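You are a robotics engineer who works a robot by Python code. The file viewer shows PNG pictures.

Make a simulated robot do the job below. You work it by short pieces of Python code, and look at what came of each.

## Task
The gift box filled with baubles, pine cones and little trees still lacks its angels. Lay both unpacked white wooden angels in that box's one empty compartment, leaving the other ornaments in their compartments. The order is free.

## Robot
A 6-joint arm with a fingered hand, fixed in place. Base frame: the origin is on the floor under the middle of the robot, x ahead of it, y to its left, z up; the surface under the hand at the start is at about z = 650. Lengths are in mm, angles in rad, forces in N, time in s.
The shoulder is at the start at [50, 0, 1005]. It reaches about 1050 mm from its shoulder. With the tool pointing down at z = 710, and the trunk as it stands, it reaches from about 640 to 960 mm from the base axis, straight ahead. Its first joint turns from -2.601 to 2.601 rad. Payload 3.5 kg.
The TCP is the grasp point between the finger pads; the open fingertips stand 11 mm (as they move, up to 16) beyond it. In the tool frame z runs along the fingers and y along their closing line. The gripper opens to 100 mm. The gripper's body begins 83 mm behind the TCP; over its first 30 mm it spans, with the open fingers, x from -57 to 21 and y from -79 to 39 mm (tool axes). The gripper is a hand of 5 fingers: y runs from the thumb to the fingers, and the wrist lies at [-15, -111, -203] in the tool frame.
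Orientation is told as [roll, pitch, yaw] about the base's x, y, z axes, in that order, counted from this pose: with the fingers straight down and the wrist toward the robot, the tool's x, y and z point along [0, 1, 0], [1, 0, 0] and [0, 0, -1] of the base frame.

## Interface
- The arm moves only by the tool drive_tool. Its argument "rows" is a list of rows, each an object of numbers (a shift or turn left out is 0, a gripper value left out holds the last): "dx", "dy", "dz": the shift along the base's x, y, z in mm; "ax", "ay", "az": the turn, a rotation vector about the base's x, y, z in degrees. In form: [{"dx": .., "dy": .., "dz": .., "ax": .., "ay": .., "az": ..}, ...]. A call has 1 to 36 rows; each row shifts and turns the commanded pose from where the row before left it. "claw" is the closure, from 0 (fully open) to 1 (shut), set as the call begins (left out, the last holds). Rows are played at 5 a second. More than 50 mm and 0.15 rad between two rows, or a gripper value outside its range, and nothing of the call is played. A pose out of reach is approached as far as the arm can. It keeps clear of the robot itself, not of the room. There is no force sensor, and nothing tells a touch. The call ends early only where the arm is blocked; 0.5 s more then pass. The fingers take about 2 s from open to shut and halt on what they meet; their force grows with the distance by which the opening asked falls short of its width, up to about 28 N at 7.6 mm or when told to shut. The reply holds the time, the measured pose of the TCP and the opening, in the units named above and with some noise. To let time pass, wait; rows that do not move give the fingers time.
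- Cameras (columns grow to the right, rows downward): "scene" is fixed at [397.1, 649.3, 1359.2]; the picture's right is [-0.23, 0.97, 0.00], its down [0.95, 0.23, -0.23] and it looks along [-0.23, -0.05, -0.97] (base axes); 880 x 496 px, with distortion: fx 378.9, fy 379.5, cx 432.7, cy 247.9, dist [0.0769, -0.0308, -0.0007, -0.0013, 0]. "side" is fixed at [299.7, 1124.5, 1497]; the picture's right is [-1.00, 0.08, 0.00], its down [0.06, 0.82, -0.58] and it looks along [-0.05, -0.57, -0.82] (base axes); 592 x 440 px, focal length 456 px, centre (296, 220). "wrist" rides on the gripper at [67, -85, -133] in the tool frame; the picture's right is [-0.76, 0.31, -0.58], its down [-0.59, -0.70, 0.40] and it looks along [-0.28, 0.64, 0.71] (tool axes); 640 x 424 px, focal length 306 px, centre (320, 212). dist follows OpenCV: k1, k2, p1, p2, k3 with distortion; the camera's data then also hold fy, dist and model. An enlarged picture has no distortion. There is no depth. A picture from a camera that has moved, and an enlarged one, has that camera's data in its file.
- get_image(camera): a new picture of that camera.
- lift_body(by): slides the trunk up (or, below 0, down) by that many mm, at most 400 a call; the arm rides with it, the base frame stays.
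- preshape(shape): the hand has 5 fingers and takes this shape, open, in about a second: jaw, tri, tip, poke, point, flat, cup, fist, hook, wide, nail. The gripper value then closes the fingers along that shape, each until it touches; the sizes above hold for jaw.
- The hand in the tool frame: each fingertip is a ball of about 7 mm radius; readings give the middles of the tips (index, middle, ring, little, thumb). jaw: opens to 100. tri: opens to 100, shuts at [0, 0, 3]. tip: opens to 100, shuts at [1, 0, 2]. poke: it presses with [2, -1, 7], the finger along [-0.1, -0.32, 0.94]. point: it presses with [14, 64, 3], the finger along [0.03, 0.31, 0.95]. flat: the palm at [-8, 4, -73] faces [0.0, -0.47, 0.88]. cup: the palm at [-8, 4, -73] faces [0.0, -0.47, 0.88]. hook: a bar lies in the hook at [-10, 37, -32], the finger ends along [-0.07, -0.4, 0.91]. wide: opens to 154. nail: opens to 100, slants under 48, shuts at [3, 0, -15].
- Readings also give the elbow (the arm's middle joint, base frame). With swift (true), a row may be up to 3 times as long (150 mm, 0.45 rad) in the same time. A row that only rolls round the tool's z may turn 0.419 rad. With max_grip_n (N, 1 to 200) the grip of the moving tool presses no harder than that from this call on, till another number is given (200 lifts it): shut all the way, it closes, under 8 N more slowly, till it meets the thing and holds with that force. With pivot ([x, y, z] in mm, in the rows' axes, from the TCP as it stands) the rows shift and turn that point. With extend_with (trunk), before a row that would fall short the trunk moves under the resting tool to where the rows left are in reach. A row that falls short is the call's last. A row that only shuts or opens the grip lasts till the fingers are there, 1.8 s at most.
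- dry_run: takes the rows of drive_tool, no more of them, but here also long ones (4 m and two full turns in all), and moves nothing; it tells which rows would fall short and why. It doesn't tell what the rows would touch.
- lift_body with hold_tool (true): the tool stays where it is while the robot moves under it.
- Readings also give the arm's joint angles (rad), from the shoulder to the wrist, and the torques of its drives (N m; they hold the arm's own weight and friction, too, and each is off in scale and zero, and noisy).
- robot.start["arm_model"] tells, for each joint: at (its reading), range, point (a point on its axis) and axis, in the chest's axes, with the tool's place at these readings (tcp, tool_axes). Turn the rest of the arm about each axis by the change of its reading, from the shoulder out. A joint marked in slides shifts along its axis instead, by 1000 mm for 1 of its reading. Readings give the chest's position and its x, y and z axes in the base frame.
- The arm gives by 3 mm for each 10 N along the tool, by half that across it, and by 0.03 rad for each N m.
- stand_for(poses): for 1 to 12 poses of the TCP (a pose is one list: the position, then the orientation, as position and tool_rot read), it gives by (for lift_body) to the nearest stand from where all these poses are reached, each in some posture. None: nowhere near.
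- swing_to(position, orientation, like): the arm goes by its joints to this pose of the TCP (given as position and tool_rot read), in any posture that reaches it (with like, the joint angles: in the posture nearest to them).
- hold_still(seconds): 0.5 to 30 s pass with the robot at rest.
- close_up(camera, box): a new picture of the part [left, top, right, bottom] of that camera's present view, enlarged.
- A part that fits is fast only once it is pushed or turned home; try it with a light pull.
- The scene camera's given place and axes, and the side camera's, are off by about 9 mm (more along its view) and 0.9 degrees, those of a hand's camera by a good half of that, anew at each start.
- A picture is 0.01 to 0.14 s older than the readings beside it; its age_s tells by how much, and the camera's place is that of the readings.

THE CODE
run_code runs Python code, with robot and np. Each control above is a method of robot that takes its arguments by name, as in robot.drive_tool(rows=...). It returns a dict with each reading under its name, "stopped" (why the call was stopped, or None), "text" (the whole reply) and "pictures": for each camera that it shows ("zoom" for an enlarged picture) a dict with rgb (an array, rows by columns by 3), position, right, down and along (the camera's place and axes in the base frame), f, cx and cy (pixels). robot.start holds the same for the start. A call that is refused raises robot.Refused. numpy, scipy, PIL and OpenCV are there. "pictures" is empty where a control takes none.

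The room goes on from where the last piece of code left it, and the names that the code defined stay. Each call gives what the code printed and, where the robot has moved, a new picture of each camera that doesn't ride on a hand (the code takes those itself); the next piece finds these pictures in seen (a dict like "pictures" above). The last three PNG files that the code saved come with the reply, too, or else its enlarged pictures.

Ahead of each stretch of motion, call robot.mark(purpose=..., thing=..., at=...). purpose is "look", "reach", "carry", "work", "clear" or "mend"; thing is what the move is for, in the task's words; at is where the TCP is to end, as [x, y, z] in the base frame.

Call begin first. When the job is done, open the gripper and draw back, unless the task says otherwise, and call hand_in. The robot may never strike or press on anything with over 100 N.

Request:
begin()

```text
The code runs in /workdir/runs/start0.
t: 0.0
position: [541.4, 508.0, 904.2]
tool_rot: [-0.001, 0.0, 0.003]
gripper_width: 100.0
shape: jaw
fingertips: [[5.9, 55.2, 1.0], [-11.3, 56.7, 4.2], [-27.4, 57.6, -1.8], [-43.8, 53.6, -21.3], [0.4, -58.3, 3.2]]
joint angles: [-0.909, 1.733, 0.0, 0.15, -0.51, -1.332, 0.93]
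joint torques: [-0.16, 17.42, 0.25, 3.95, -0.47, 0.59, -0.07]
elbow: [370.7, 413.9, 1092.7]
trunk travel left (down, up): [-500.0, 210.0]
chest position: [-0.9, 1.3, 1004.6]
chest axes: [[1.0, 0.0004, 0.001], [-0.0004, 1.0, -0.0018], [-0.001, 0.0018, 1.0]]
at 0 s; pictures: scene, side
```

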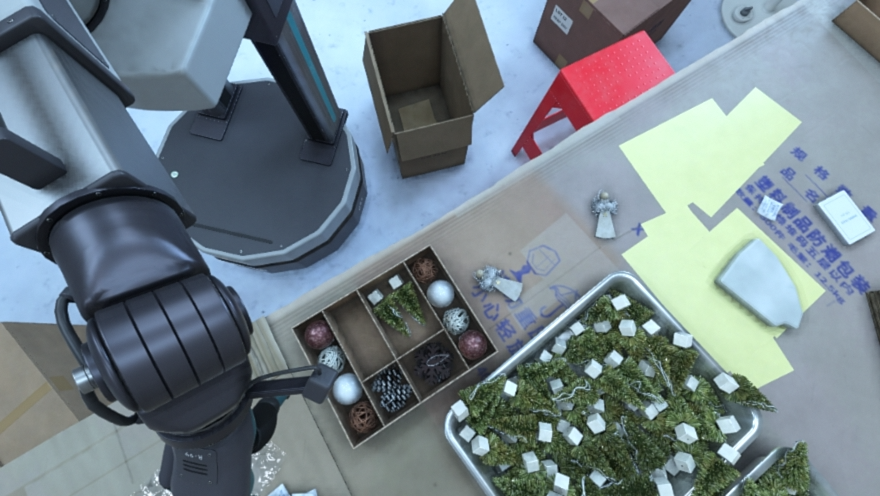

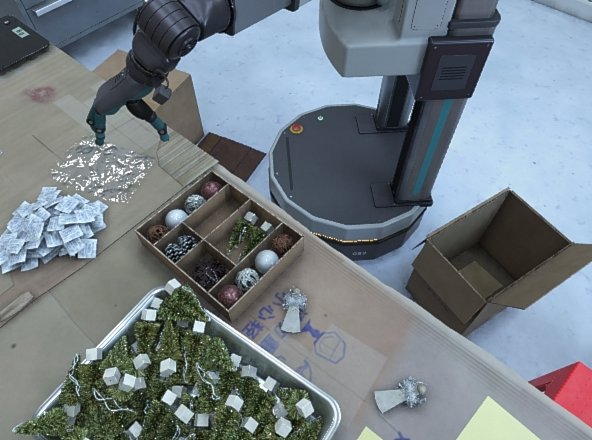

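```python
import json
from PIL import Image
print(robot.start.keys())
print(robot.start['arm_model'])
for k,v in robot.start['pictures'].items():
    print(k,{a:b for a,b in v.items() if a!='rgb'})
z1=robot.close_up(camera='scene',box=[280,230,520,460])
z2=robot.close_up(camera='scene',box=[460,240,540,320])
z3=robot.close_up(camera='scene',box=[565,175,645,255])
for z in (z1,z2,z3):
    print({a:b for a,b in z['pictures']['zoom'].items() if a!='rgb'}, z['pictures']['zoom']['rgb'].shape)
```

```text
dict_keys(['stopped', 'text', 't', 'position', 'tool_rot', 'gripper_width', 'shape', 'fingertips', 'joint angles', 'joint torques', 'elbow', 'trunk travel left (down, up)', 'chest position', 'chest axes', 'pictures', 'arm_model'])
{'at': [-0.91001, 1.73294, 0.0, 0.1501, -0.50981, -1.33238, 0.92991], 'range': [[-2.56563, 2.56563], [0.66323, 2.40855], [0.0, 0.0], [0.0, 0.33161], [-2.86234, 2.86234], [-2.00713, 2.00713], [-3.00197, 3.00197]], 'point': [[50.9, -1.5, -129.7], [51.0, -1.8, 0.3], [269.1, 278.6, 58.7], [372.1, 411.1, 86.3], [372.1, 411.1, 86.3], [432.6, 489.0, 102.5], [471.7, 489.1, 50.5]], 'axis': [[-0.001, 0.0018, -1.0], [0.7896, -0.6137, -0.0019], [0.0, 0.0, 0.0], [0.6058, 0.7789, 0.1623], [0.6058, 0.7789, 0.1623], [0.6412, -0.5987, 0.48], [0.6008, 0.0026, -0.7994]], 'slides': [False, False, False, True, False, False, False], 'tcp': [543.6, 504.6, -100.5], 'tool_axes': [[-0.0007, 1.0, 0.0027], [1.0, 0.0007, -0.0013], [-0.0013, 0.0027, -1.0]]}
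scene {'position': array([ 397.1,  649.3, 1359.2]), 'right': array([-0.2348,  0.972 ,  0.    ]), 'down': array([ 0.9452,  0.2283, -0.2334]), 'along': array([-0.2269, -0.0548, -0.9724]), 'f': 378.9, 'cx': 432.7, 'cy': 247.9, 'fy': 379.5, 'dist': array([ 0.0769, -0.0308, -0.0007, -0.0013,  0.    ]), 'model': 'radial', 'age_s': 0.017}
wrist {'position': array([ 459.2,  575.3, 1036.9]), 'right': array([ 0.3075, -0.7562,  0.5775]), 'down': array([-0.7023, -0.5899, -0.3984]), 'along': array([ 0.642 , -0.2831, -0.7125]), 'f': 306.4, 'cx': 320.0, 'cy': 212.0, 'age_s': 0.041}
side {'position': array([ 299.7, 1124.5, 1497. ]), 'right': array([-0.9969,  0.079 ,  0.    ]), 'down': array([ 0.0646,  0.8152, -0.5756]), 'along': array([-0.0455, -0.5738, -0.8177]), 'f': 456.5, 'cx': 296.0, 'cy': 220.0, 'age_s': 0.021}
{'position': array([ 397.1,  649.3, 1359.2]), 'right': array([-0.2348,  0.972 ,  0.    ]), 'down': array([ 0.9452,  0.2283, -0.2334]), 'along': array([-0.2269, -0.0548, -0.9724]), 'f': 835.8, 'cx': 510.1, 'cy': 39.3, 'age_s': 0.017} (497, 880, 3)
{'position': array([ 397.1,  649.3, 1359.2]), 'right': array([-0.2348,  0.972 ,  0.    ]), 'down': array([ 0.9452,  0.2283, -0.2334]), 'along': array([-0.2269, -0.0548, -0.9724]), 'f': 2363.1, 'cx': 21.9, 'cy': 49.2, 'age_s': 0.017} (497, 880, 3)
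{'position': array([ 397.1,  649.3, 1359.2]), 'right': array([-0.2348,  0.972 ,  0.    ]), 'down': array([ 0.9452,  0.2283, -0.2334]), 'along': array([-0.2269, -0.0548, -0.9724]), 'f': 2384.4, 'cx': -628.2, 'cy': 453.1, 'age_s': 0.017} (497, 880, 3)
at 0 s; pictures: 002_zoom.png, 003_zoom.png, 004_zoom.png
```

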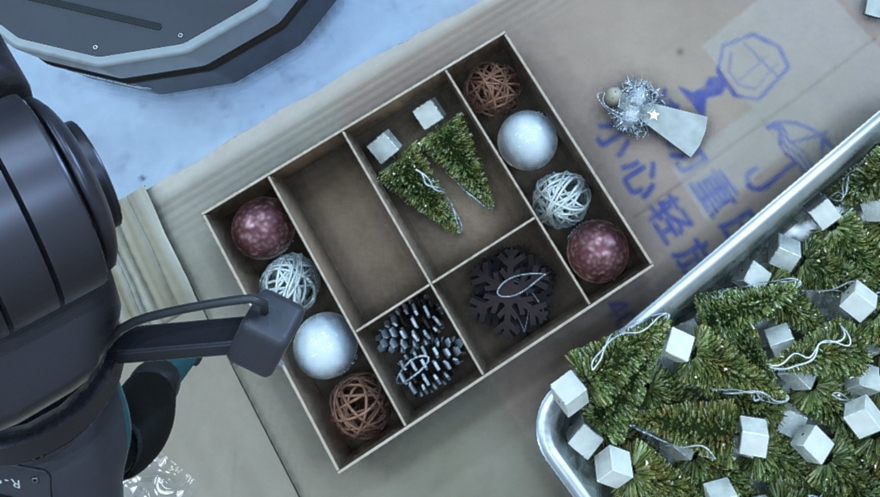

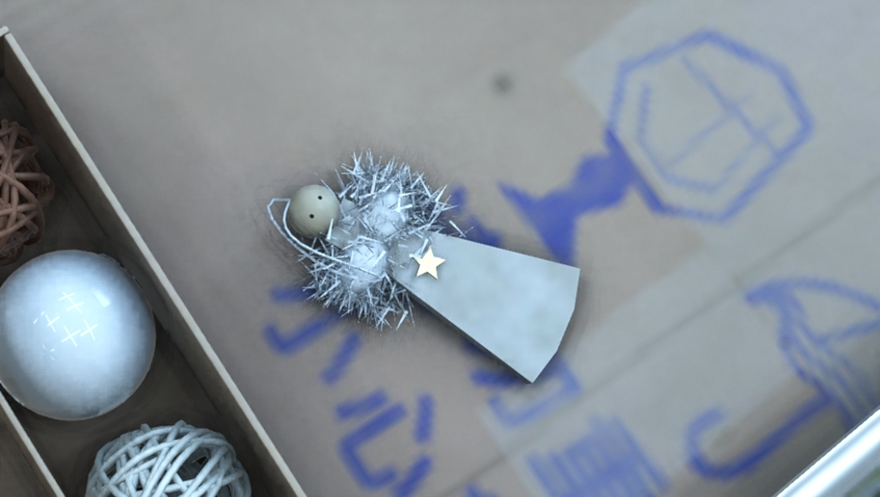

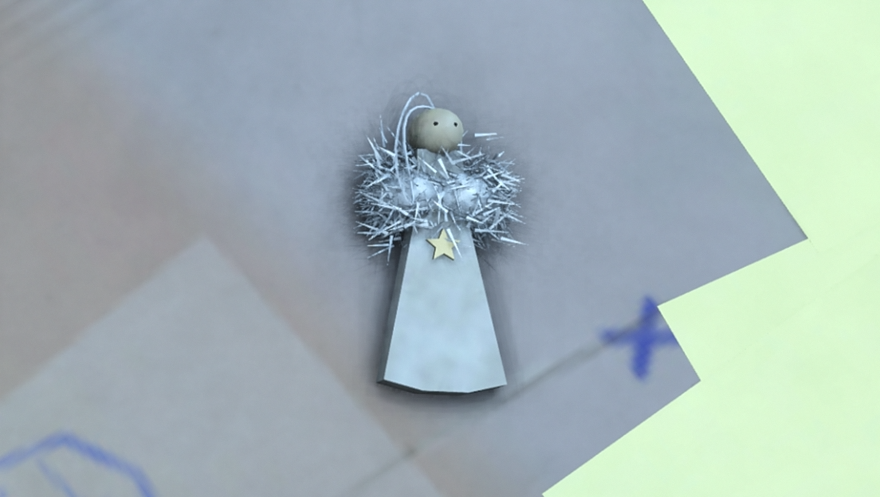

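```python
Z={}
Z['box']=z1['pictures']['zoom'];Z['a1']=z2['pictures']['zoom'];Z['a2']=z3['pictures']['zoom']
Z['sbox']=robot.close_up(camera='side',box=[125,160,325,330])['pictures']['zoom']
Z['sa1']=robot.close_up(camera='side',box=[255,275,335,345])['pictures']['zoom']
Z['sa2']=robot.close_up(camera='side',box=[360,360,440,430])['pictures']['zoom']
for k in Z: print(k,{a:b for a,b in Z[k].items() if a!='rgb'},Z[k]['rgb'].shape)
```

```text
box {'position': array([ 397.1,  649.3, 1359.2]), 'right': array([-0.2348,  0.972 ,  0.    ]), 'down': array([ 0.9452,  0.2283, -0.2334]), 'along': array([-0.2269, -0.0548, -0.9724]), 'f': 835.8, 'cx': 510.1, 'cy': 39.3, 'age_s': 0.017} (497, 880, 3)
a1 {'position': array([ 397.1,  649.3, 1359.2]), 'right': array([-0.2348,  0.972 ,  0.    ]), 'down': array([ 0.9452,  0.2283, -0.2334]), 'along': array([-0.2269, -0.0548, -0.9724]), 'f': 2363.1, 'cx': 21.9, 'cy': 49.2, 'age_s': 0.017} (497, 880, 3)
a2 {'position': array([ 397.1,  649.3, 1359.2]), 'right': array([-0.2348,  0.972 ,  0.    ]), 'down': array([ 0.9452,  0.2283, -0.2334]), 'along': array([-0.2269, -0.0548, -0.9724]), 'f': 2384.4, 'cx': -628.2, 'cy': 453.1, 'age_s': 0.017} (497, 880, 3)
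sbox {'position': array([ 299.7, 1124.5, 1497. ]), 'right': array([-0.9969,  0.079 ,  0.    ]), 'down': array([ 0.0646,  0.8152, -0.5756]), 'along': array([-0.0455, -0.5738, -0.8177]), 'f': 1181.6, 'cx': 479.8, 'cy': 155.3, 'age_s': 0.021} (440, 592, 3)
sa1 {'position': array([ 299.7, 1124.5, 1497. ]), 'right': array([-0.9969,  0.079 ,  0.    ]), 'down': array([ 0.0646,  0.8152, -0.5756]), 'along': array([-0.0455, -0.5738, -0.8177]), 'f': 2869.6, 'cx': 302.3, 'cy': -345.7, 'age_s': 0.021} (440, 592, 3)
sa2 {'position': array([ 299.7, 1124.5, 1497. ]), 'right': array([-0.9969,  0.079 ,  0.    ]), 'down': array([ 0.0646,  0.8152, -0.5756]), 'along': array([-0.0455, -0.5738, -0.8177]), 'f': 2869.6, 'cx': -357.7, 'cy': -880.0, 'age_s': 0.021} (440, 592, 3)
at 0 s; pictures: 005_zoom.png, 006_zoom.png, 007_zoom.png
```

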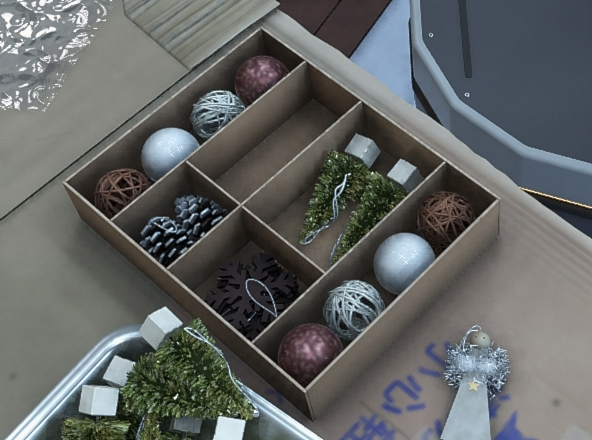

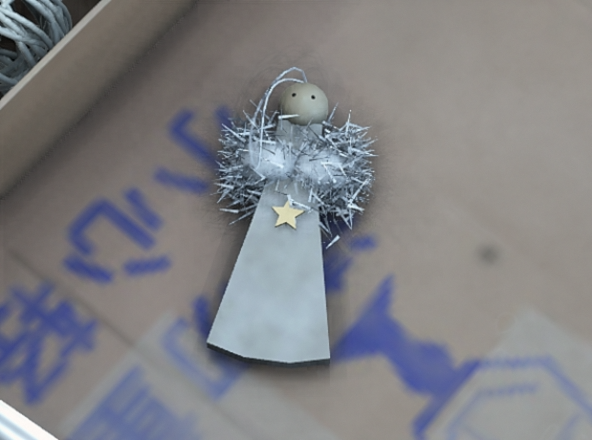

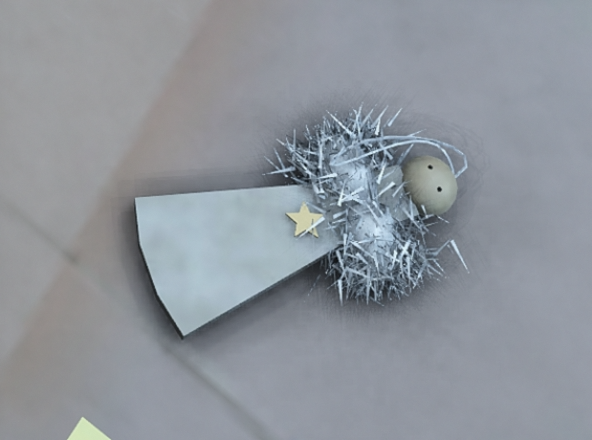

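```python
w0=robot.get_image(camera='wrist')['pictures']['wrist']
Image.fromarray(w0['rgb']).save('w0.png')
```

```text
at 0 s; pictures: w0.png
```

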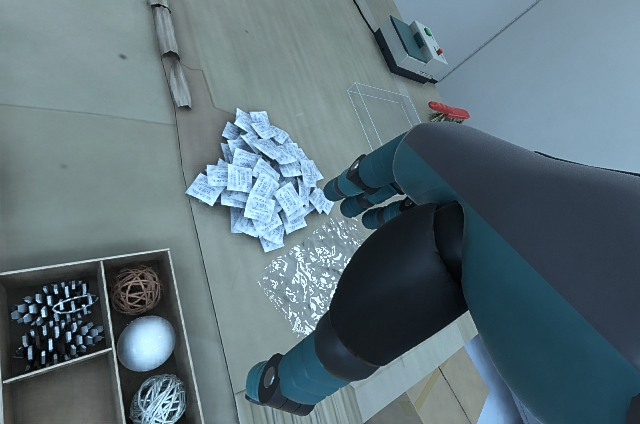

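```python
def ray(c,u,v):
    d=c['along']+c['right']*(u-c['cx'])/c['f']+c['down']*(v-c['cy'])/c.get('fy',c['f'])
    return np.array(c['position'],float),d/np.linalg.norm(d)
def tri(*obs):
    A=np.zeros((3,3));b=np.zeros(3);rs=[]
    for c,u,v in obs:
        p,d=ray(c,u,v);M=np.eye(3)-np.outer(d,d);A+=M;b+=M@p;rs.append((p,M))
    x=np.linalg.solve(A,b)
    return x,[round(float(np.linalg.norm(M@(x-p))),1) for p,M in rs]
def onz(c,u,v,z):
    p,d=ray(c,u,v);return p+d*(z-p[2])/d[2]
def proj(c,x):
    r=np.array(x)-c['position'];w=r@c['along']
    return np.array([c['cx']+c['f']*(r@c['right'])/w,c['cy']+c.get('fy',c['f'])*(r@c['down'])/w])
np.set_printoptions(precision=1,suppress=True)
P={'B1':(('box',204,214),('sbox',262,28)),'B2':(('box',504,33),('sbox',499,198)),'B3':(('box',652,266),('sbox',306,388)),'B4':(('box',338,472),('sbox',65,182)),
'C1':(('box',270,177),('sbox',305,61)),'C2':(('box',343,131),('sbox',361,101)),'C3':(('box',431,283),('sbox',241,205)),'C4':(('box',356,331),('sbox',186,160)),
'a1star':(('a1',429,263),('sa1',287,214)),'a1L':(('a1',580,268),('sa1',330,358)),'a1R':(('a1',532,382),('sa1',207,342)),'a1head':(('a1',314,210),('sa1',304,104)),
'a2star':(('a2',442,245),('sa2',305,220)),'a2L':(('a2',384,380),('sa2',135,197)),'a2R':(('a2',507,384),('sa2',183,335)),'a2head':(('a2',437,130),('sa2',431,184)),
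'dot':(('a1',502,83),('sa1',489,254))}
X={}
for k,o in P.items():
    x,e=tri(*[(Z[c],u,v) for c,u,v in o]);X[k]=x;print(k,x,e)
print('wrist')
for k,uv in {'B4':(169,249),'C4':(112,349)}.items():
    print(k,tri((w0,*uv),*[(Z[c],u,v) for c,u,v in P[k]]),tri((w0,*uv),*[(Z[c],u,v) for c,u,v in P[k][:1]]),tri((w0,*uv),*[(Z[c],u,v) for c,u,v in P[k][1:]]),proj(w0,X[k]))
```

```text
B1 [435.  418.2 708.2] [1.8, 1.8]
B2 [241.2 606.6 698.8] [2.1, 2.1]
B3 [393.9 759.7 699.2] [3.5, 3.5]
B4 [587.6 567.7 703.6] [4.0, 4.0]
C1 [396.7 458.9 708. ] [2.1, 2.1]
C2 [349.3 502.7 703.5] [2.4, 2.4]
C3 [445.7 599.4 702.1] [3.9, 3.9]
C4 [491.6 554.1 705.1] [3.8, 3.8]
a1star [271.  745.3 650.3] [3.7, 3.7]
a1L [260.8 791.2 643.7] [4.0, 4.0]
a1R [298.4 783.3 644.3] [4.2, 4.2]
a1head [263.1 708.  651.4] [3.3, 3.3]
a2star [ 88.7 922.7 641.3] [4.2, 4.2]
a2L [135.9 912.  638.7] [4.1, 4.1]
a2R [128.4 950.  637.9] [4.7, 4.7]
a2head [ 50.6 915.8 641.7] [4.0, 4.0]
dot [207.5 758.1 637.2] [3.6, 3.6]
wrist
B4 (array([583. , 575.9, 717.8]), [5.0, 7.7, 4.0]) (array([558.7, 578.6, 785. ]), [1.9, 1.9]) (array([583.4, 580.8, 721.7]), [1.7, 1.7]) [179.9 256.8]
C4 (array([489. , 562.1, 718.3]), [4.9, 7.2, 3.6]) (array([478.6, 567.8, 794.9]), [3.3, 3.3]) (array([489.6, 567.4, 723.3]), [1.3, 1.3]) [127.2 353.9]
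at 0 s; pictures: none, as the robot has not moved
```

```python
def cu(cam,box):
    return robot.close_up(camera=cam,box=box)['pictures']['zoom']
Z['shand']=cu('side',[60,45,200,155])
Z['comp']=cu('scene',[310,280,410,385])
Z['scomp']=cu('side',[175,175,275,250])
from scipy.spatial.transform import Rotation as Rot
R0=np.array([[0,1,0],[1,0,0],[0,0,-1]],float).T
def Rtool(rot): return Rot.from_euler('xyz',rot).as_matrix()@R0
s=robot.start
for t in s['fingertips']:
    p=np.array(s['position'])+Rtool(s['tool_rot'])@np.array(t)
    print(p,proj(Z['shand'],p),proj(w0,p))
```

```text
[596.6 514.1 903.2] [195.7 396.5] [337.3 201.2]
[598.1 496.9 900. ] [200.7 374.6] [353.7 216.7]
[599.1 480.8 906. ] [199.7 340.3] [376.8 226.1]
[595.1 464.4 925.5] [199.7 283. ] [415.  234.2]
[483.1 508.2 901. ] [452.2 376.5] [272.3 391.7]
at 0 s; pictures: 009_zoom.png, 010_zoom.png, 011_zoom.png
```

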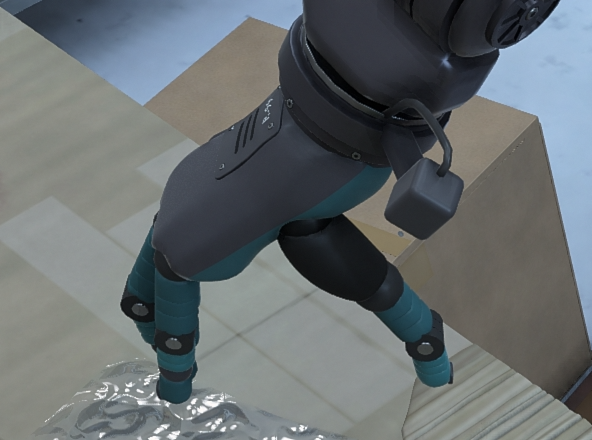

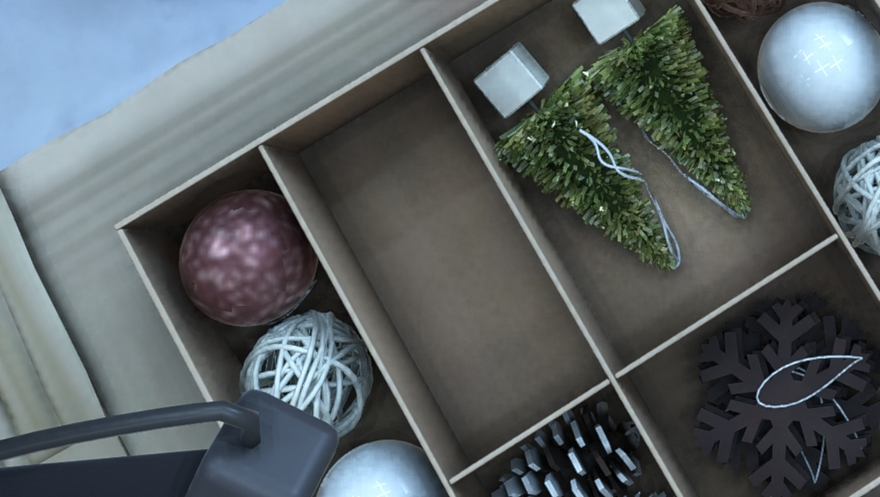

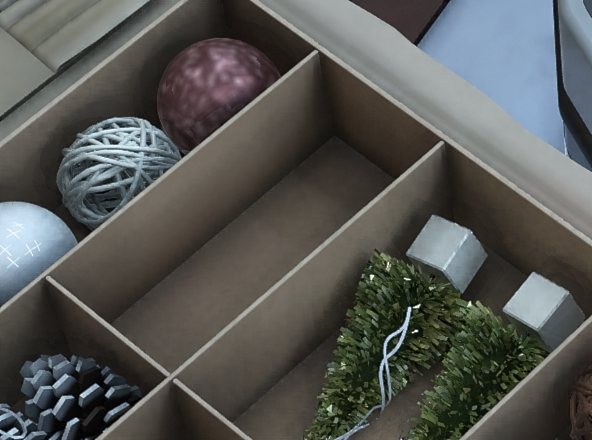

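```python
Z['wbox']=cu('wrist',[0,235,260,424])
Z['wfing']=cu('wrist',[230,160,450,424])
Z['scn2']=cu('scene',[320,360,440,460])
```

```text
at 0 s; pictures: 012_zoom.png, 013_zoom.png, 014_zoom.png
```

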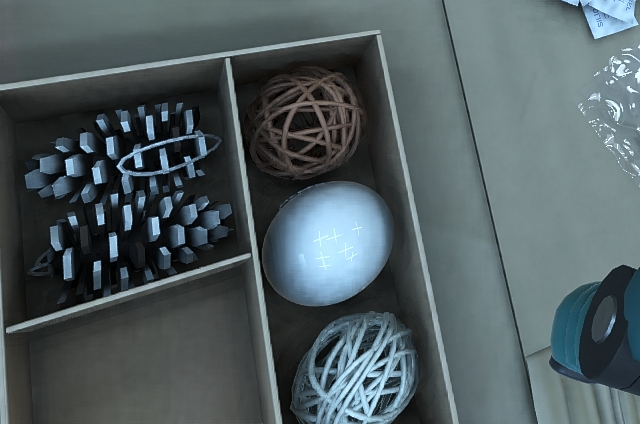

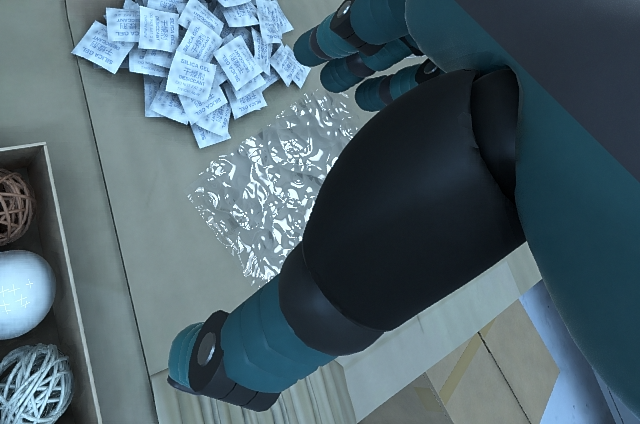

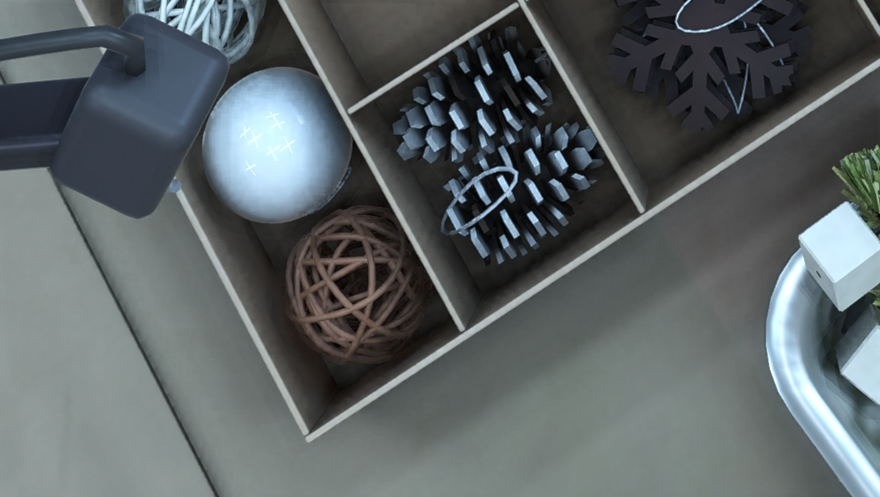

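```python
from scipy.optimize import least_squares
tips0=[np.array(s['position'])+Rtool(s['tool_rot'])@np.array(t) for t in s['fingertips']]
for p in tips0: print(proj(Z['wfing'],p))
CAM={'box':'scene','a1':'scene','a2':'scene','comp':'scene','scn2':'scene','sbox':'side','sa1':'side','sa2':'side','shand':'side','scomp':'side','wbox':'wrist','wfing':'wrist'}
OBS=[]
def ob(n,*l,sig=2.0):
    for c,u,v in l: OBS.append((n,c,u,v,sig))
ob('B1',('comp',117,227),('sbox',262,28));ob('B2',('box',504,33),('sbox',499,198));ob('B3',('box',652,266),('sbox',306,388))
ob('B4',('scn2',307,439),('sbox',65,182),('wbox',379,32))
ob('C1',('comp',262,147),('scomp',317,52));ob('C2',('comp',423,50),('scomp',443,142))
ob('C3',('comp',608,382),('scomp',168,375),('wbox',7,331));ob('C4',('comp',451,481),('scomp',48,278),('wbox',248,256))
ob('D',('comp',618,375),('scomp',175,380));ob('G',('scn2',462,331),('wbox',227,58))
ob('F1',('comp',300,152),('scomp',335,135),sig=4)
for k in P:
    if k[0] in 'ad': ob(k,*P[k])
KNOWN={'ti':(tips0[0],2.0),'tt':(tips0[4],2.0)}
ob('ti',('shand',175,385),sig=4);ob('tt',('shand',433,370),sig=4)
LEVEL=[['B1','B2','B3','B4','C1','C2','C3','C4','D','G'],['a1L','a1R','a2L','a2R'],['a1star','a2star'],['a1head','a2head']]
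def corr(c,e):
    B=np.array([c['right'],c['down'],c['along']]).T
    U,_,Vt=np.linalg.svd(B);B=U@Vt
    B2=B@Rot.from_rotvec(e[3:6]).as_matrix()
    d=dict(c);d['position']=np.array(c['position'])+B@e[:3];d['right'],d['down'],d['along']=B2.T
    return d
def bundle(verbose=True):
    global E,XX
    names=sorted({o[0] for o in OBS})
    x0=[]
    for n in names:
        if n in KNOWN: x0.append(KNOWN[n][0])
        else: x0.append(tri(*[(Z[c],u,v) for m,c,u,v,sg in OBS if m==n])[0])
    cams=['scene','side','wrist']
    def un(x):
        return {c:x[6*i:6*i+6]*np.array([1,1,1,.001,.001,.001]) for i,c in enumerate(cams)},{n:x[18+3*i:21+3*i] for i,n in enumerate(names)}
    def res(x):
        E,XX=un(x);r=[]
        cc={k:corr(Z[k],E[CAM[k]]) for k in {o[1] for o in OBS}}
        for n,c,u,v,sg in OBS: r+=list((proj(cc[c],XX[n])-[u,v])/sg)
        for c in cams:
            k=0.6 if c=='wrist' else 1
            r+=list(E[c][:3]/(k*np.array([5,5,8])))+list(E[c][3:]/(k*0.009))
        for n,(p,sg) in KNOWN.items(): r+=list((XX[n]-p)/sg)
        for L in LEVEL:
            z=np.array([XX[n][2] for n in L]);r+=list((z-z.mean())/0.5)
        return np.array(r)
    sol=least_squares(res,np.r_[np.zeros(18),np.ravel(x0)])
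    E,XX=un(sol.x)
    cov=np.linalg.inv(sol.jac.T@sol.jac);sd=np.sqrt(np.diag(cov))
    if verbose:
        print('cost',sol.cost)
        for c in cams: print(c,E[c][:3],np.degrees(E[c][3:]).round(2).tolist())
        for i,n in enumerate(names): print(n,XX[n],sd[18+3*i:21+3*i],[ (o[1],(proj(corr(Z[o[1]],E[CAM[o[1]]]),XX[n])-o[2:4]).round(0).tolist()) for o in OBS if o[0]==n])
bundle()
```

```text
[315.7  66.1]
[342.   91.1]
[379.2 106.2]
[440.4 119.1]
[211.3 372.1]
cost 6.563843459944528
scene [ 6.6 -0.6 -5. ] [-0.09, 0.52, 0.37]
side [ 3.7 -1.7  7.8] [-0.2, 0.08, -0.28]
wrist [ 0.   3.2 -0.1] [-0.22, 0.02, -0.06]
B1 [430.2 428.3 712.9] [2.2 4.4 5.7] [('comp', [0.0, -0.0]), ('sbox', [-1.0, 0.0])]
B2 [239.6 619.  712.9] [3.1 3.4 5.7] [('box', [-0.0, -0.0]), ('sbox', [-0.0, 0.0])]
B3 [389.6 768.4 712.9] [2.6 2.9 5.6] [('box', [-1.0, -1.0]), ('sbox', [-1.0, 1.0])]
B4 [580.6 578.  712.9] [2.9 3.2 5.6] [('scn2', [0.0, 0.0]), ('sbox', [-1.0, -0.0]), ('wbox', [-0.0, 1.0])]
C1 [392.  469.5 712.9] [2.2 4.  5.7] [('comp', [-0.0, -1.0]), ('scomp', [-0.0, 1.0])]
C2 [345.8 515.5 712.9] [2.3 3.7 5.7] [('comp', [-0.0, -1.0]), ('scomp', [-1.0, 1.0])]
C3 [441.9 609.  712.8] [2.2 2.9 5.6] [('comp', [0.0, -0.0]), ('scomp', [-0.0, -1.0]), ('wbox', [-0.0, -0.0])]
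C4 [485.5 565.2 712.8] [2.3 3.2 5.6] [('comp', [1.0, 0.0]), ('scomp', [1.0, -1.0]), ('wbox', [0.0, -0.0])]
D [439.1 611.7 712.9] [2.2 2.9 5.6] [('comp', [-0.0, 1.0]), ('scomp', [1.0, -0.0])]
F1 [390.5 470.1 663.3] [2.5 4.8 8.1] [('comp', [0.0, 0.0]), ('scomp', [0.0, -0.0])]
G [540.2 616.6 712.9] [2.7 2.9 5.7] [('scn2', [1.0, 0.0]), ('wbox', [0.0, 1.0])]
a1L [259.7 800.4 664.3] [3.1 3.1 6.2] [('a1', [0.0, 0.0]), ('sa1', [0.0, -0.0])]
a1R [296.3 792.5 664.2] [2.8 3.  6.2] [('a1', [0.0, 0.0]), ('sa1', [0.0, -0.0])]
a1head [261.5 718.9 669.5] [2.9 3.  6.2] [('a1', [-0.0, -0.0]), ('sa1', [-0.0, 0.0])]
a1star [269.4 755.4 668.7] [2.9 3.  6.2] [('a1', [-0.0, 0.0]), ('sa1', [0.0, 1.0])]
a2L [139.4 918.2 664.3] [4.2 4.  6.3] [('a2', [-0.0, -0.0]), ('sa2', [-0.0, 0.0])]
a2R [132.4 955.  664.3] [4.3 4.2 6.3] [('a2', [-0.0, 1.0]), ('sa2', [1.0, 0.0])]
a2head [ 57.5 922.  669.4] [5.  4.2 6.3] [('a2', [0.0, 0.0]), ('sa2', [0.0, -0.0])]
a2star [ 94.2 928.7 668.6] [4.6 4.1 6.2] [('a2', [0.0, 0.0]), ('sa2', [0.0, -1.0])]
dot [207.7 768.4 658.2] [3.4 3.1 6.4] [('a1', [0.0, 0.0]), ('sa1', [0.0, -0.0])]
ti [597.3 513.9 903.8] [1.7 1.8 1.8] [('shand', [1.0, 1.0])]
tt [484.3 508.7 900.9] [1.6 1.8 1.8] [('shand', [2.0, -1.0])]
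at 0 s; pictures: none, as the robot has not moved
```

```python
robot.mark(purpose='reach',thing='first white wooden angel',at=[271,764,672])
r=robot.preshape(shape='tip')
print(r['text'])
Z['shand2']=cu('side',[60,45,200,155])
w1=robot.get_image(camera='wrist')['pictures']['wrist']
Image.fromarray(w1['rgb']).save('w1.png')
Image.fromarray(Z['shand2']['rgb']).resize((1184,880),Image.LANCZOS).save('sh2.png')
```

```text
t: 0.9
position: [541.9, 507.9, 904.0]
tool_rot: [-0.003, -0.002, 0.001]
gripper_width: 99.5
shape: tip
fingertips: [[0.5, 54.7, 0.4], [-8.8, -11.0, -29.8], [-24.9, -15.1, -35.5], [-34.8, -13.8, -42.3], [0.4, -58.3, 3.2]]
joint angles: [-0.911, 1.733, 0.0, 0.15, -0.511, -1.332, 0.93]
joint torques: [-0.83, 17.9, -0.37, 3.59, -0.38, 0.58, -0.07]
elbow: [372.7, 413.8, 1090.4]
trunk travel left (down, up): [-500.0, 210.0]
chest position: [-0.9, 1.3, 1004.6]
chest axes: [[1.0, 0.0, 0.001], [0.0, 1.0, -0.0018], [-0.001, 0.0018, 1.0]]
at 1 s; pictures: scene, side, w1.png, sh2.png
```

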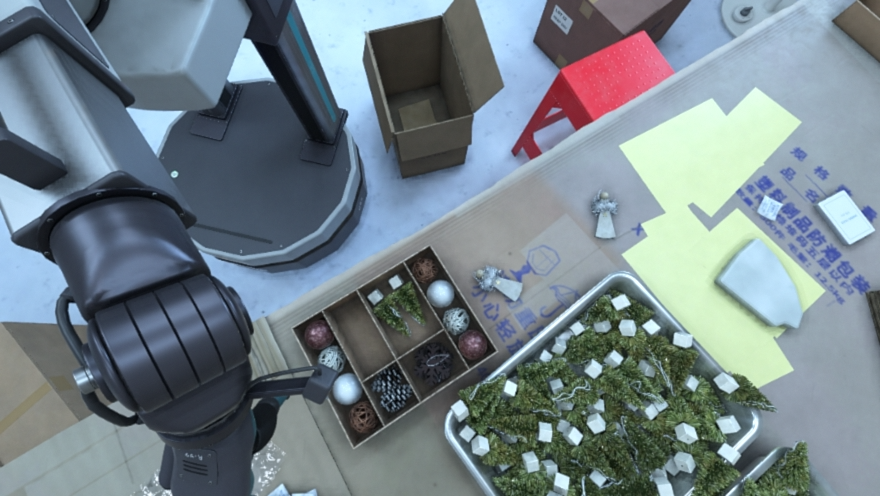

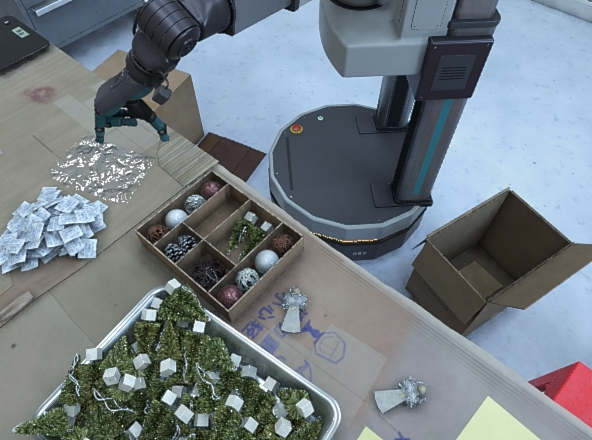

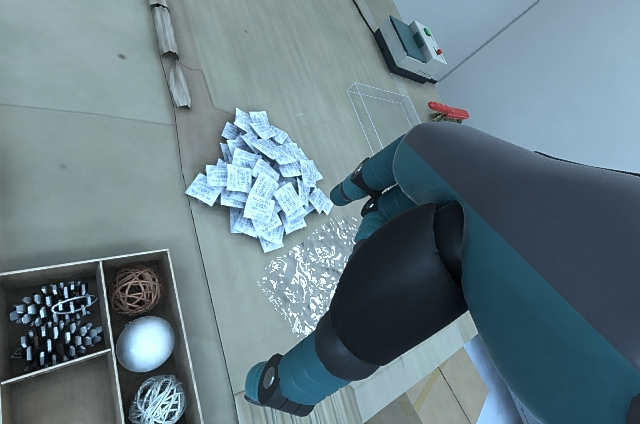

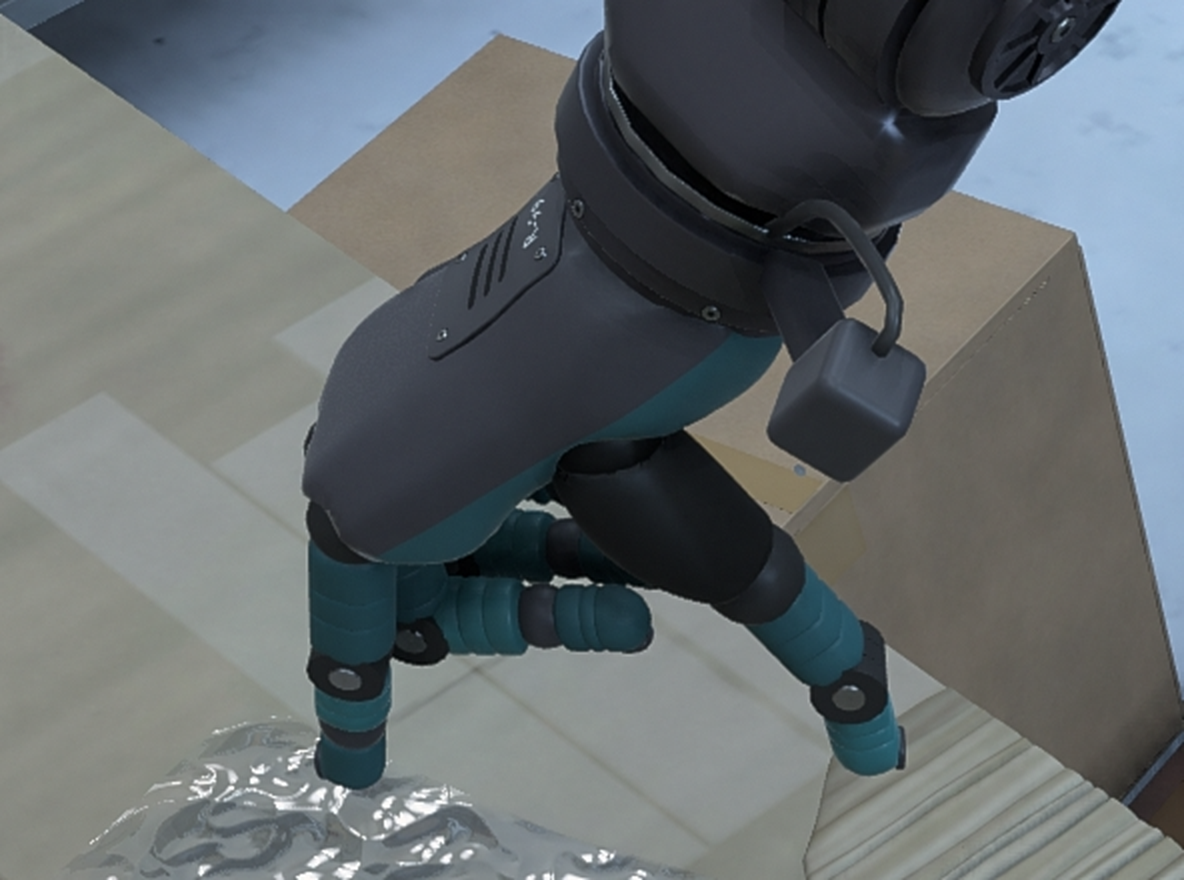

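```python
def onplane(c,u,v,p0,n):
    p,d=ray(c,u,v);return p+d*((p0-p)@n)/(d@n)
cs=corr(Z['shand2'],E['side']);Rt=Rtool(r['tool_rot']);pt=np.array(r['position'])
for n,(u,v,x) in {'iMCP':(345,520,8),'iPIP':(345,678,12),'iDIP':(350,738,4),'itip':(350,757,0.5),'mPIP':(415,640,-2),'mDIP':(538,616,-9),'mtip':(622,618,-9),'tIP':(848,697,9),'tMCP':(765,580,0),'ttip':(865,745,0.4),'tbase':(600,465,0),'rDIP':(565,548,-25)}.items():
    q=onplane(cs,u/2,v/2,pt+Rt[:,0]*x,Rt[:,0]);print(n,Rt.T@(q-pt))
sc=cu('scene',[150,350,350,496])
Image.fromarray(sc['rgb']).save('sc.png')
```

```text
iMCP [  8.   31.6 -73. ]
iPIP [ 12.   44.5 -33.2]
iDIP [ 4.  53.4 -8. ]
itip [ 0.5 57.1  1.1]
mPIP [ -2.   32.9 -30.2]
mDIP [ -9.    7.9 -29. ]
mtip [ -9.   -9.7 -27.3]
tIP [  9.  -58.2 -17.6]
tMCP [ -0.  -45.9 -44.2]
ttip [  0.4 -55.8   5.5]
tbase [  0.  -20.5 -77.4]
rDIP [-25.    2.8 -33.8]
at 1 s; pictures: sc.png
```

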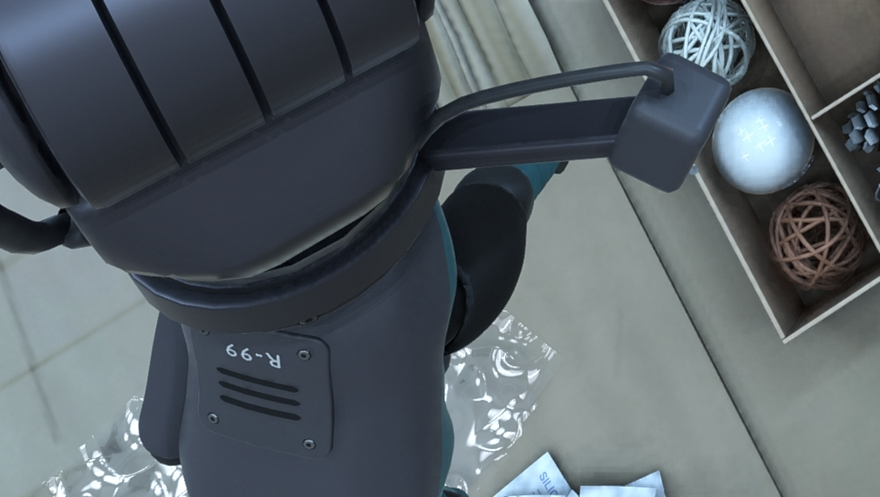

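```python
import cv2
def tipsW(r): return [np.array(r['position'])+Rtool(r['tool_rot'])@np.array(t) for t in r['fingertips']]
def draw(c,pts,name,circ=None,scale=1):
    im=c['rgb'].copy()
    if scale!=1: im=cv2.resize(im,None,fx=scale,fy=scale,interpolation=cv2.INTER_CUBIC)
    for p in pts:
        q=(proj(c,p)+0.0)*scale
        cv2.drawMarker(im,(int(round(q[0])),int(round(q[1]))),(255,0,0),cv2.MARKER_CROSS,9,1)
        if circ:
            d=(np.array(p)-c['position'])@c['along']
            cv2.circle(im,(int(round(q[0])),int(round(q[1]))),int(round(circ*c['f']/d*scale)),(255,255,0),1)
    Image.fromarray(im).save(name);return im
r1=r;T1=tipsW(r1)
Z['wi']=cu('wrist',[300,160,400,231]);Z['wt']=cu('wrist',[225,350,335,424]);CAM['wi']=CAM['wt']='wrist'
draw(Z['wi'],[T1[0]],'wi.png',7);draw(Z['wt'],[T1[4]],'wt.png',7)
c=corr(Z['a2'],E['scene'])
pts={'hemL':(384,380,664.3),'hemR':(507,384,664.3),'h1':(422,391,664),'h2':(467,392,664),'headc':(437,130,669.4),'headtop':(437,108,669.4),'hl':(411,130,669.4),'hr':(463,130,669.4),'wl':(360,195,667),'wr':(520,195,667)}
for k,(u,v,z) in pts.items(): print(k,onz(c,u,v,z))
c=corr(Z['a1'],E['scene'])
pts={'hemL':(580,268,664.3),'hemR':(532,382,664.3),'h1':(574,312,664),'h2':(557,351,664),'headc':(314,210,669.4),'ht':(314,184,669.4),'hb':(314,236,669.4),'hl':(288,210,669.4),'hr':(340,210,669.4)}
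for k,(u,v,z) in pts.items(): print(k,onz(c,u,v,z))
```

```text
hemL [139.5 918.3 664.3]
hemR [132.2 955.1 664.3]
h1 [140.2 930.2 664. ]
h2 [137.4 943.6 664. ]
headc [ 57.5 922.  669.4]
headtop [ 50.2 921.1 669.4]
hl [ 59.3 914.1 669.4]
hr [ 55.6 929.9 669.4]
wl [ 83.1 902.3 667. ]
wr [ 71.7 950.7 667. ]
hemL [259.7 800.3 664.3]
hemR [296.3 792.4 664.3]
h1 [273.  800.9 664. ]
h2 [285.6 798.  664. ]
headc [261.6 719.  669.4]
ht [253.9 717.5 669.4]
hb [269.3 720.6 669.4]
hl [263.4 711.5 669.4]
hr [259.9 726.6 669.4]
at 1 s; pictures: wi.png, wt.png
```

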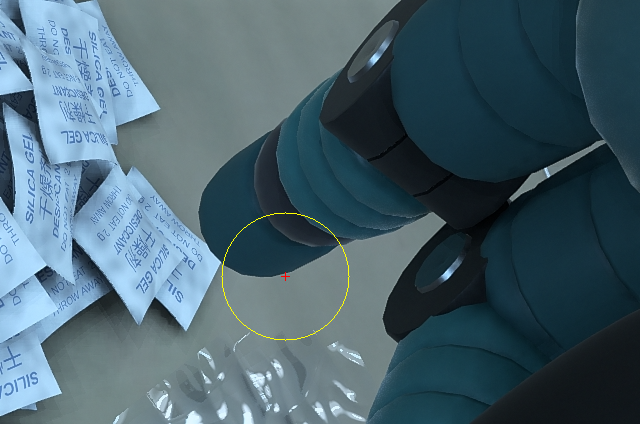

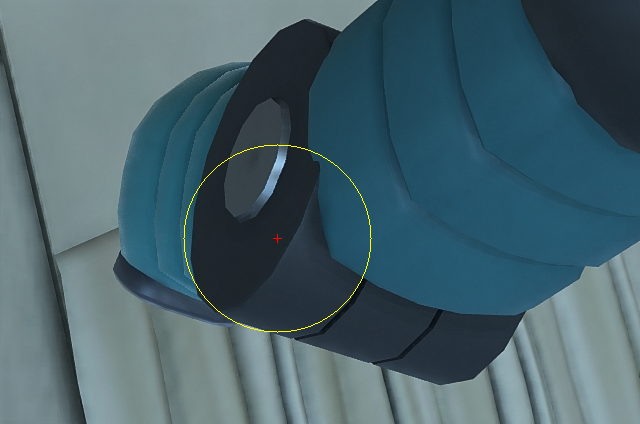

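```python
KNOWN['ti1']=(T1[0],0.5);KNOWN['tt1']=(T1[4],0.7)
ob('ti1',('wi',262,213),sig=5);ob('tt1',('wt',217,172),sig=18)
bundle()
def Rhand(yaw,tilt=0,roll=0):
    a,t,q=np.radians([yaw,tilt,roll])
    ey=np.array([np.cos(a),np.sin(a),0]);ex=np.array([-np.sin(a),np.cos(a),0]);ez=np.array([0,0,-1.])
    M=np.array([ex*np.cos(t)+ez*np.sin(t),ey,ez*np.cos(t)-ex*np.sin(t)]).T
    return Rot.from_rotvec(ex*q).as_matrix()@M
def rotof(R): return Rot.from_matrix(R@R0.T).as_euler('xyz')
print(Rhand(0,16,4).round(2).tolist())
def mkrows(ps,Rs):
    rows=[]
    for i in range(1,len(ps)):
        d=ps[i]-ps[i-1];a=np.degrees(Rot.from_matrix(Rs[i]@Rs[i-1].T).as_rotvec())
        rows.append(dict(dx=float(d[0]),dy=float(d[1]),dz=float(d[2]),ax=float(a[0]),ay=float(a[1]),az=float(a[2])))
    return rows
def ease(n):
    t=np.linspace(0,1,n+1);return 0.25*t+0.75*(3*t**2-2*t**3)
def bez(cp,t):
    cp=[np.array(c,float) for c in cp]
    while len(cp)>1: cp=[(1-t)*a+t*b for a,b in zip(cp[:-1],cp[1:])]
    return cp[0]
def path(cp,Ra,Rb,n,rs=(0,1)):
    rv=Rot.from_matrix(Rb@Ra.T).as_rotvec();ts=ease(n)
    ps=[bez(cp,t) for t in ts]
    Rs=[Rot.from_rotvec(rv*np.clip((t-rs[0])/(rs[1]-rs[0]),0,1)).as_matrix()@Ra for t in ts]
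    return ps,Rs
def stat(rows): return max(np.linalg.norm([q['dx'],q['dy'],q['dz']]) for q in rows),max(np.linalg.norm([q['ax'],q['ay'],q['az']]) for q in rows)
g=robot.get_image(camera='scene');print(g.keys())
cS=corr(Z['box'],E['scene'])
print('tray',onz(cS,620,325,715),onz(cS,878,115,715))
pc=np.array(r1['position']);Rc=Rtool(r1['tool_rot'])
ps,Rs=path([pc,[400,640,880],[270,757,840],[270,757,750]],Rc,Rhand(77.6,16,3),15)
rows=mkrows(ps,Rs);print(stat(rows))
print(robot.dry_run(rows=rows+[dict(dz=-82)])['text'])
```

```text
cost 8.137827991135966
scene [ 4.4 -0.9 -5.4] [-0.05, 0.39, 0.41]
side [ 3.8 -1.2  7. ] [-0.14, 0.1, -0.28]
wrist [2.6 5.7 3. ] [-0.28, 0.04, -0.08]
B1 [430.9 422.3 707.3] [1.7 2.6 4.3] [('comp', [0.0, -0.0]), ('sbox', [-1.0, -0.0])]
B2 [238.5 614.9 707.3] [2.7 2.4 4.3] [('box', [-0.0, -0.0]), ('sbox', [-0.0, 1.0])]
B3 [389.9 765.6 707.3] [2.1 2.3 4.3] [('box', [-1.0, -1.0]), ('sbox', [-1.0, 1.0])]
B4 [582.7 573.5 707.3] [2.1 1.5 4.3] [('scn2', [0.0, 0.0]), ('sbox', [-1.0, -0.0]), ('wbox', [-0.0, 1.0])]
C1 [392.4 463.9 707.3] [1.7 2.3 4.3] [('comp', [-0.0, -0.0]), ('scomp', [-0.0, 1.0])]
C2 [345.7 510.5 707.4] [1.8 2.1 4.3] [('comp', [-0.0, -1.0]), ('scomp', [-1.0, 1.0])]
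C3 [442.6 604.8 707.2] [1.5 1.5 4.2] [('comp', [0.0, -0.0]), ('scomp', [-0.0, -1.0]), ('wbox', [-0.0, -0.0])]
C4 [486.7 560.5 707.2] [1.6 1.6 4.3] [('comp', [1.0, 0.0]), ('scomp', [0.0, -1.0]), ('wbox', [0.0, -0.0])]
D [439.9 607.5 707.3] [1.6 1.6 4.3] [('comp', [-0.0, 1.0]), ('scomp', [1.0, -0.0])]
F1 [390.8 464.4 657.1] [2.  3.4 7. ] [('comp', [0.0, 0.0]), ('scomp', [0.0, -0.0])]
G [541.9 612.5 707.3] [1.9 1.5 4.3] [('scn2', [0.0, 0.0]), ('wbox', [0.0, 1.0])]
a1L [259.  797.8 658.3] [2.6 2.7 4.8] [('a1', [0.0, 0.0]), ('sa1', [0.0, -0.0])]
a1R [295.8 789.9 658.3] [2.3 2.6 4.8] [('a1', [0.0, 0.0]), ('sa1', [-0.0, -0.0])]
a1head [260.7 715.7 663.7] [2.4 2.3 4.9] [('a1', [-0.0, -0.0]), ('sa1', [-0.0, 0.0])]
a1star [268.6 752.4 662.9] [2.4 2.4 4.8] [('a1', [-1.0, 0.0]), ('sa1', [0.0, 1.0])]
a2L [137.7 916.6 658.4] [3.7 3.8 4.8] [('a2', [-0.0, -0.0]), ('sa2', [-0.0, 0.0])]
a2R [130.7 953.7 658.4] [3.8 4.2 4.8] [('a2', [-0.0, 1.0]), ('sa2', [1.0, 0.0])]
a2head [ 55.2 920.5 663.6] [4.4 4.1 4.9] [('a2', [0.0, 0.0]), ('sa2', [0.0, -0.0])]
a2star [ 92.2 927.1 662.7] [4.1 4.  4.8] [('a2', [1.0, 0.0]), ('sa2', [0.0, -1.0])]
dot [206.5 765.6 652.3] [2.9 2.7 5. ] [('a1', [0.0, 0.0]), ('sa1', [0.0, -0.0])]
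ti [597.2 513.7 903.9] [1.6 1.8 1.7] [('shand', [1.0, 1.0])]
ti1 [596.7 508.5 903.8] [0.5 0.5 0.5] [('wi', [-0.0, 1.0])]
tt [484.2 508.5 901.1] [1.5 1.8 1.8] [('shand', [2.0, -0.0])]
tt1 [483.5 508.4 900.6] [0.7 0.6 0.7] [('wt', [12.0, 1.0])]
[[-0.02, 1.0, -0.07], [0.96, 0.0, -0.28], [-0.27, -0.07, -0.96]]
dict_keys(['stopped', 'text', 'taken', 'pictures'])
tray [437.5 750.  715. ] [238.2 916.3 715. ]
(np.float64(43.920330898435495), np.float64(7.263432899967449))
every row is in reach
fingertips at the last pose, as now bent (base frame): [[282.0, 810.0, 664.0], [269.0, 747.0, 699.0], [281.0, 741.0, 708.0], [290.0, 740.0, 718.0], [259.0, 699.0, 668.0]]
at 1 s; pictures: scene, side
```

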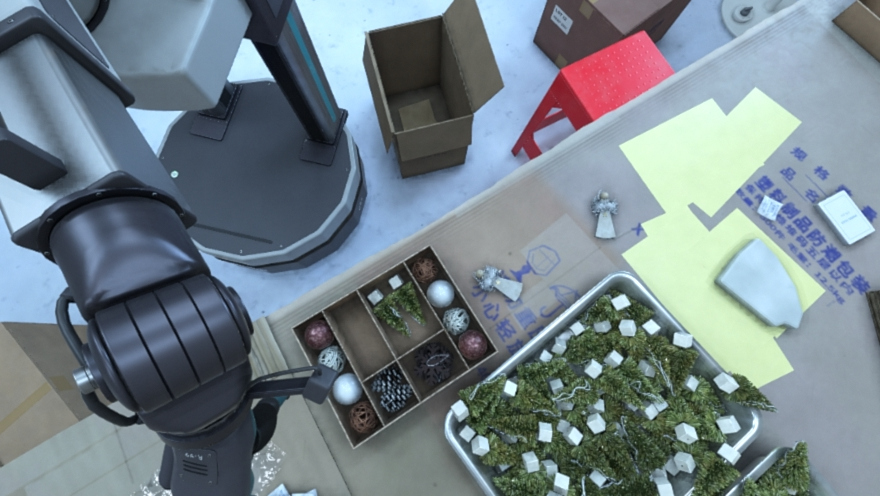

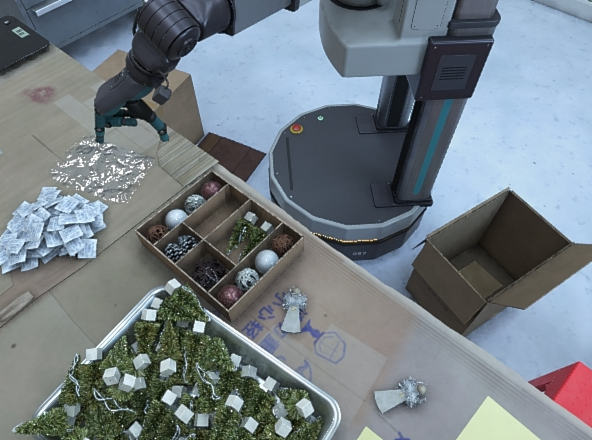

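```python
robot.mark(purpose='reach',thing='first white wooden angel',at=[269,754,663])
Rg1=Rhand(77.6,16,3)
ps,Rs=path([pc,[400,640,880],[269.2,754.2,830],[269.2,754.2,730]],Rc,Rg1,15,rs=(0,0.95))
rows=mkrows(ps,Rs);print(stat(rows))
r=robot.drive_tool(rows=rows,claw=0);print(r['text'])
cmdp,cmdR=ps[-1],Rs[-1]
print('target rot',rotof(Rg1).round(3).tolist())
r2=r
Z['w2']=robot.get_image(camera='wrist')['pictures']['wrist'];CAM['w2']='wrist'
Image.fromarray(Z['w2']['rgb']).resize((1280,848),Image.LANCZOS).save('w2.png')
```

```text
(np.float64(44.110318460275316), np.float64(7.645718842070982))
t: 5.2
position: [270.6, 752.9, 730.6]
tool_rot: [-0.276, 0.059, 1.352]
gripper_width: 99.5
shape: tip
fingertips: [[0.5, 54.7, 0.4], [-7.9, -10.8, -32.9], [-23.8, -16.2, -40.0], [-32.7, -16.0, -47.8], [0.4, -58.3, 3.2]]
joint angles: [-1.332, 1.471, 0.0, 0.206, -0.269, -0.88, -0.01]
joint torques: [-0.3, 19.2, -0.48, -2.76, -0.08, 0.79, -0.09]
elbow: [187.1, 567.0, 949.0]
joints allow a turn about the tool's z of: [1.745, -1.396]
trunk travel left (down, up): [-500.0, 210.0]
chest position: [-1.4, 1.7, 1004.6]
chest axes: [[1.0, 0.0, 0.0015], [0.0, 1.0, -0.0022], [-0.0015, 0.0022, 1.0]]
target rot [-0.279, 0.052, 1.354]
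at 5 s; pictures: scene, side, w2.png
```

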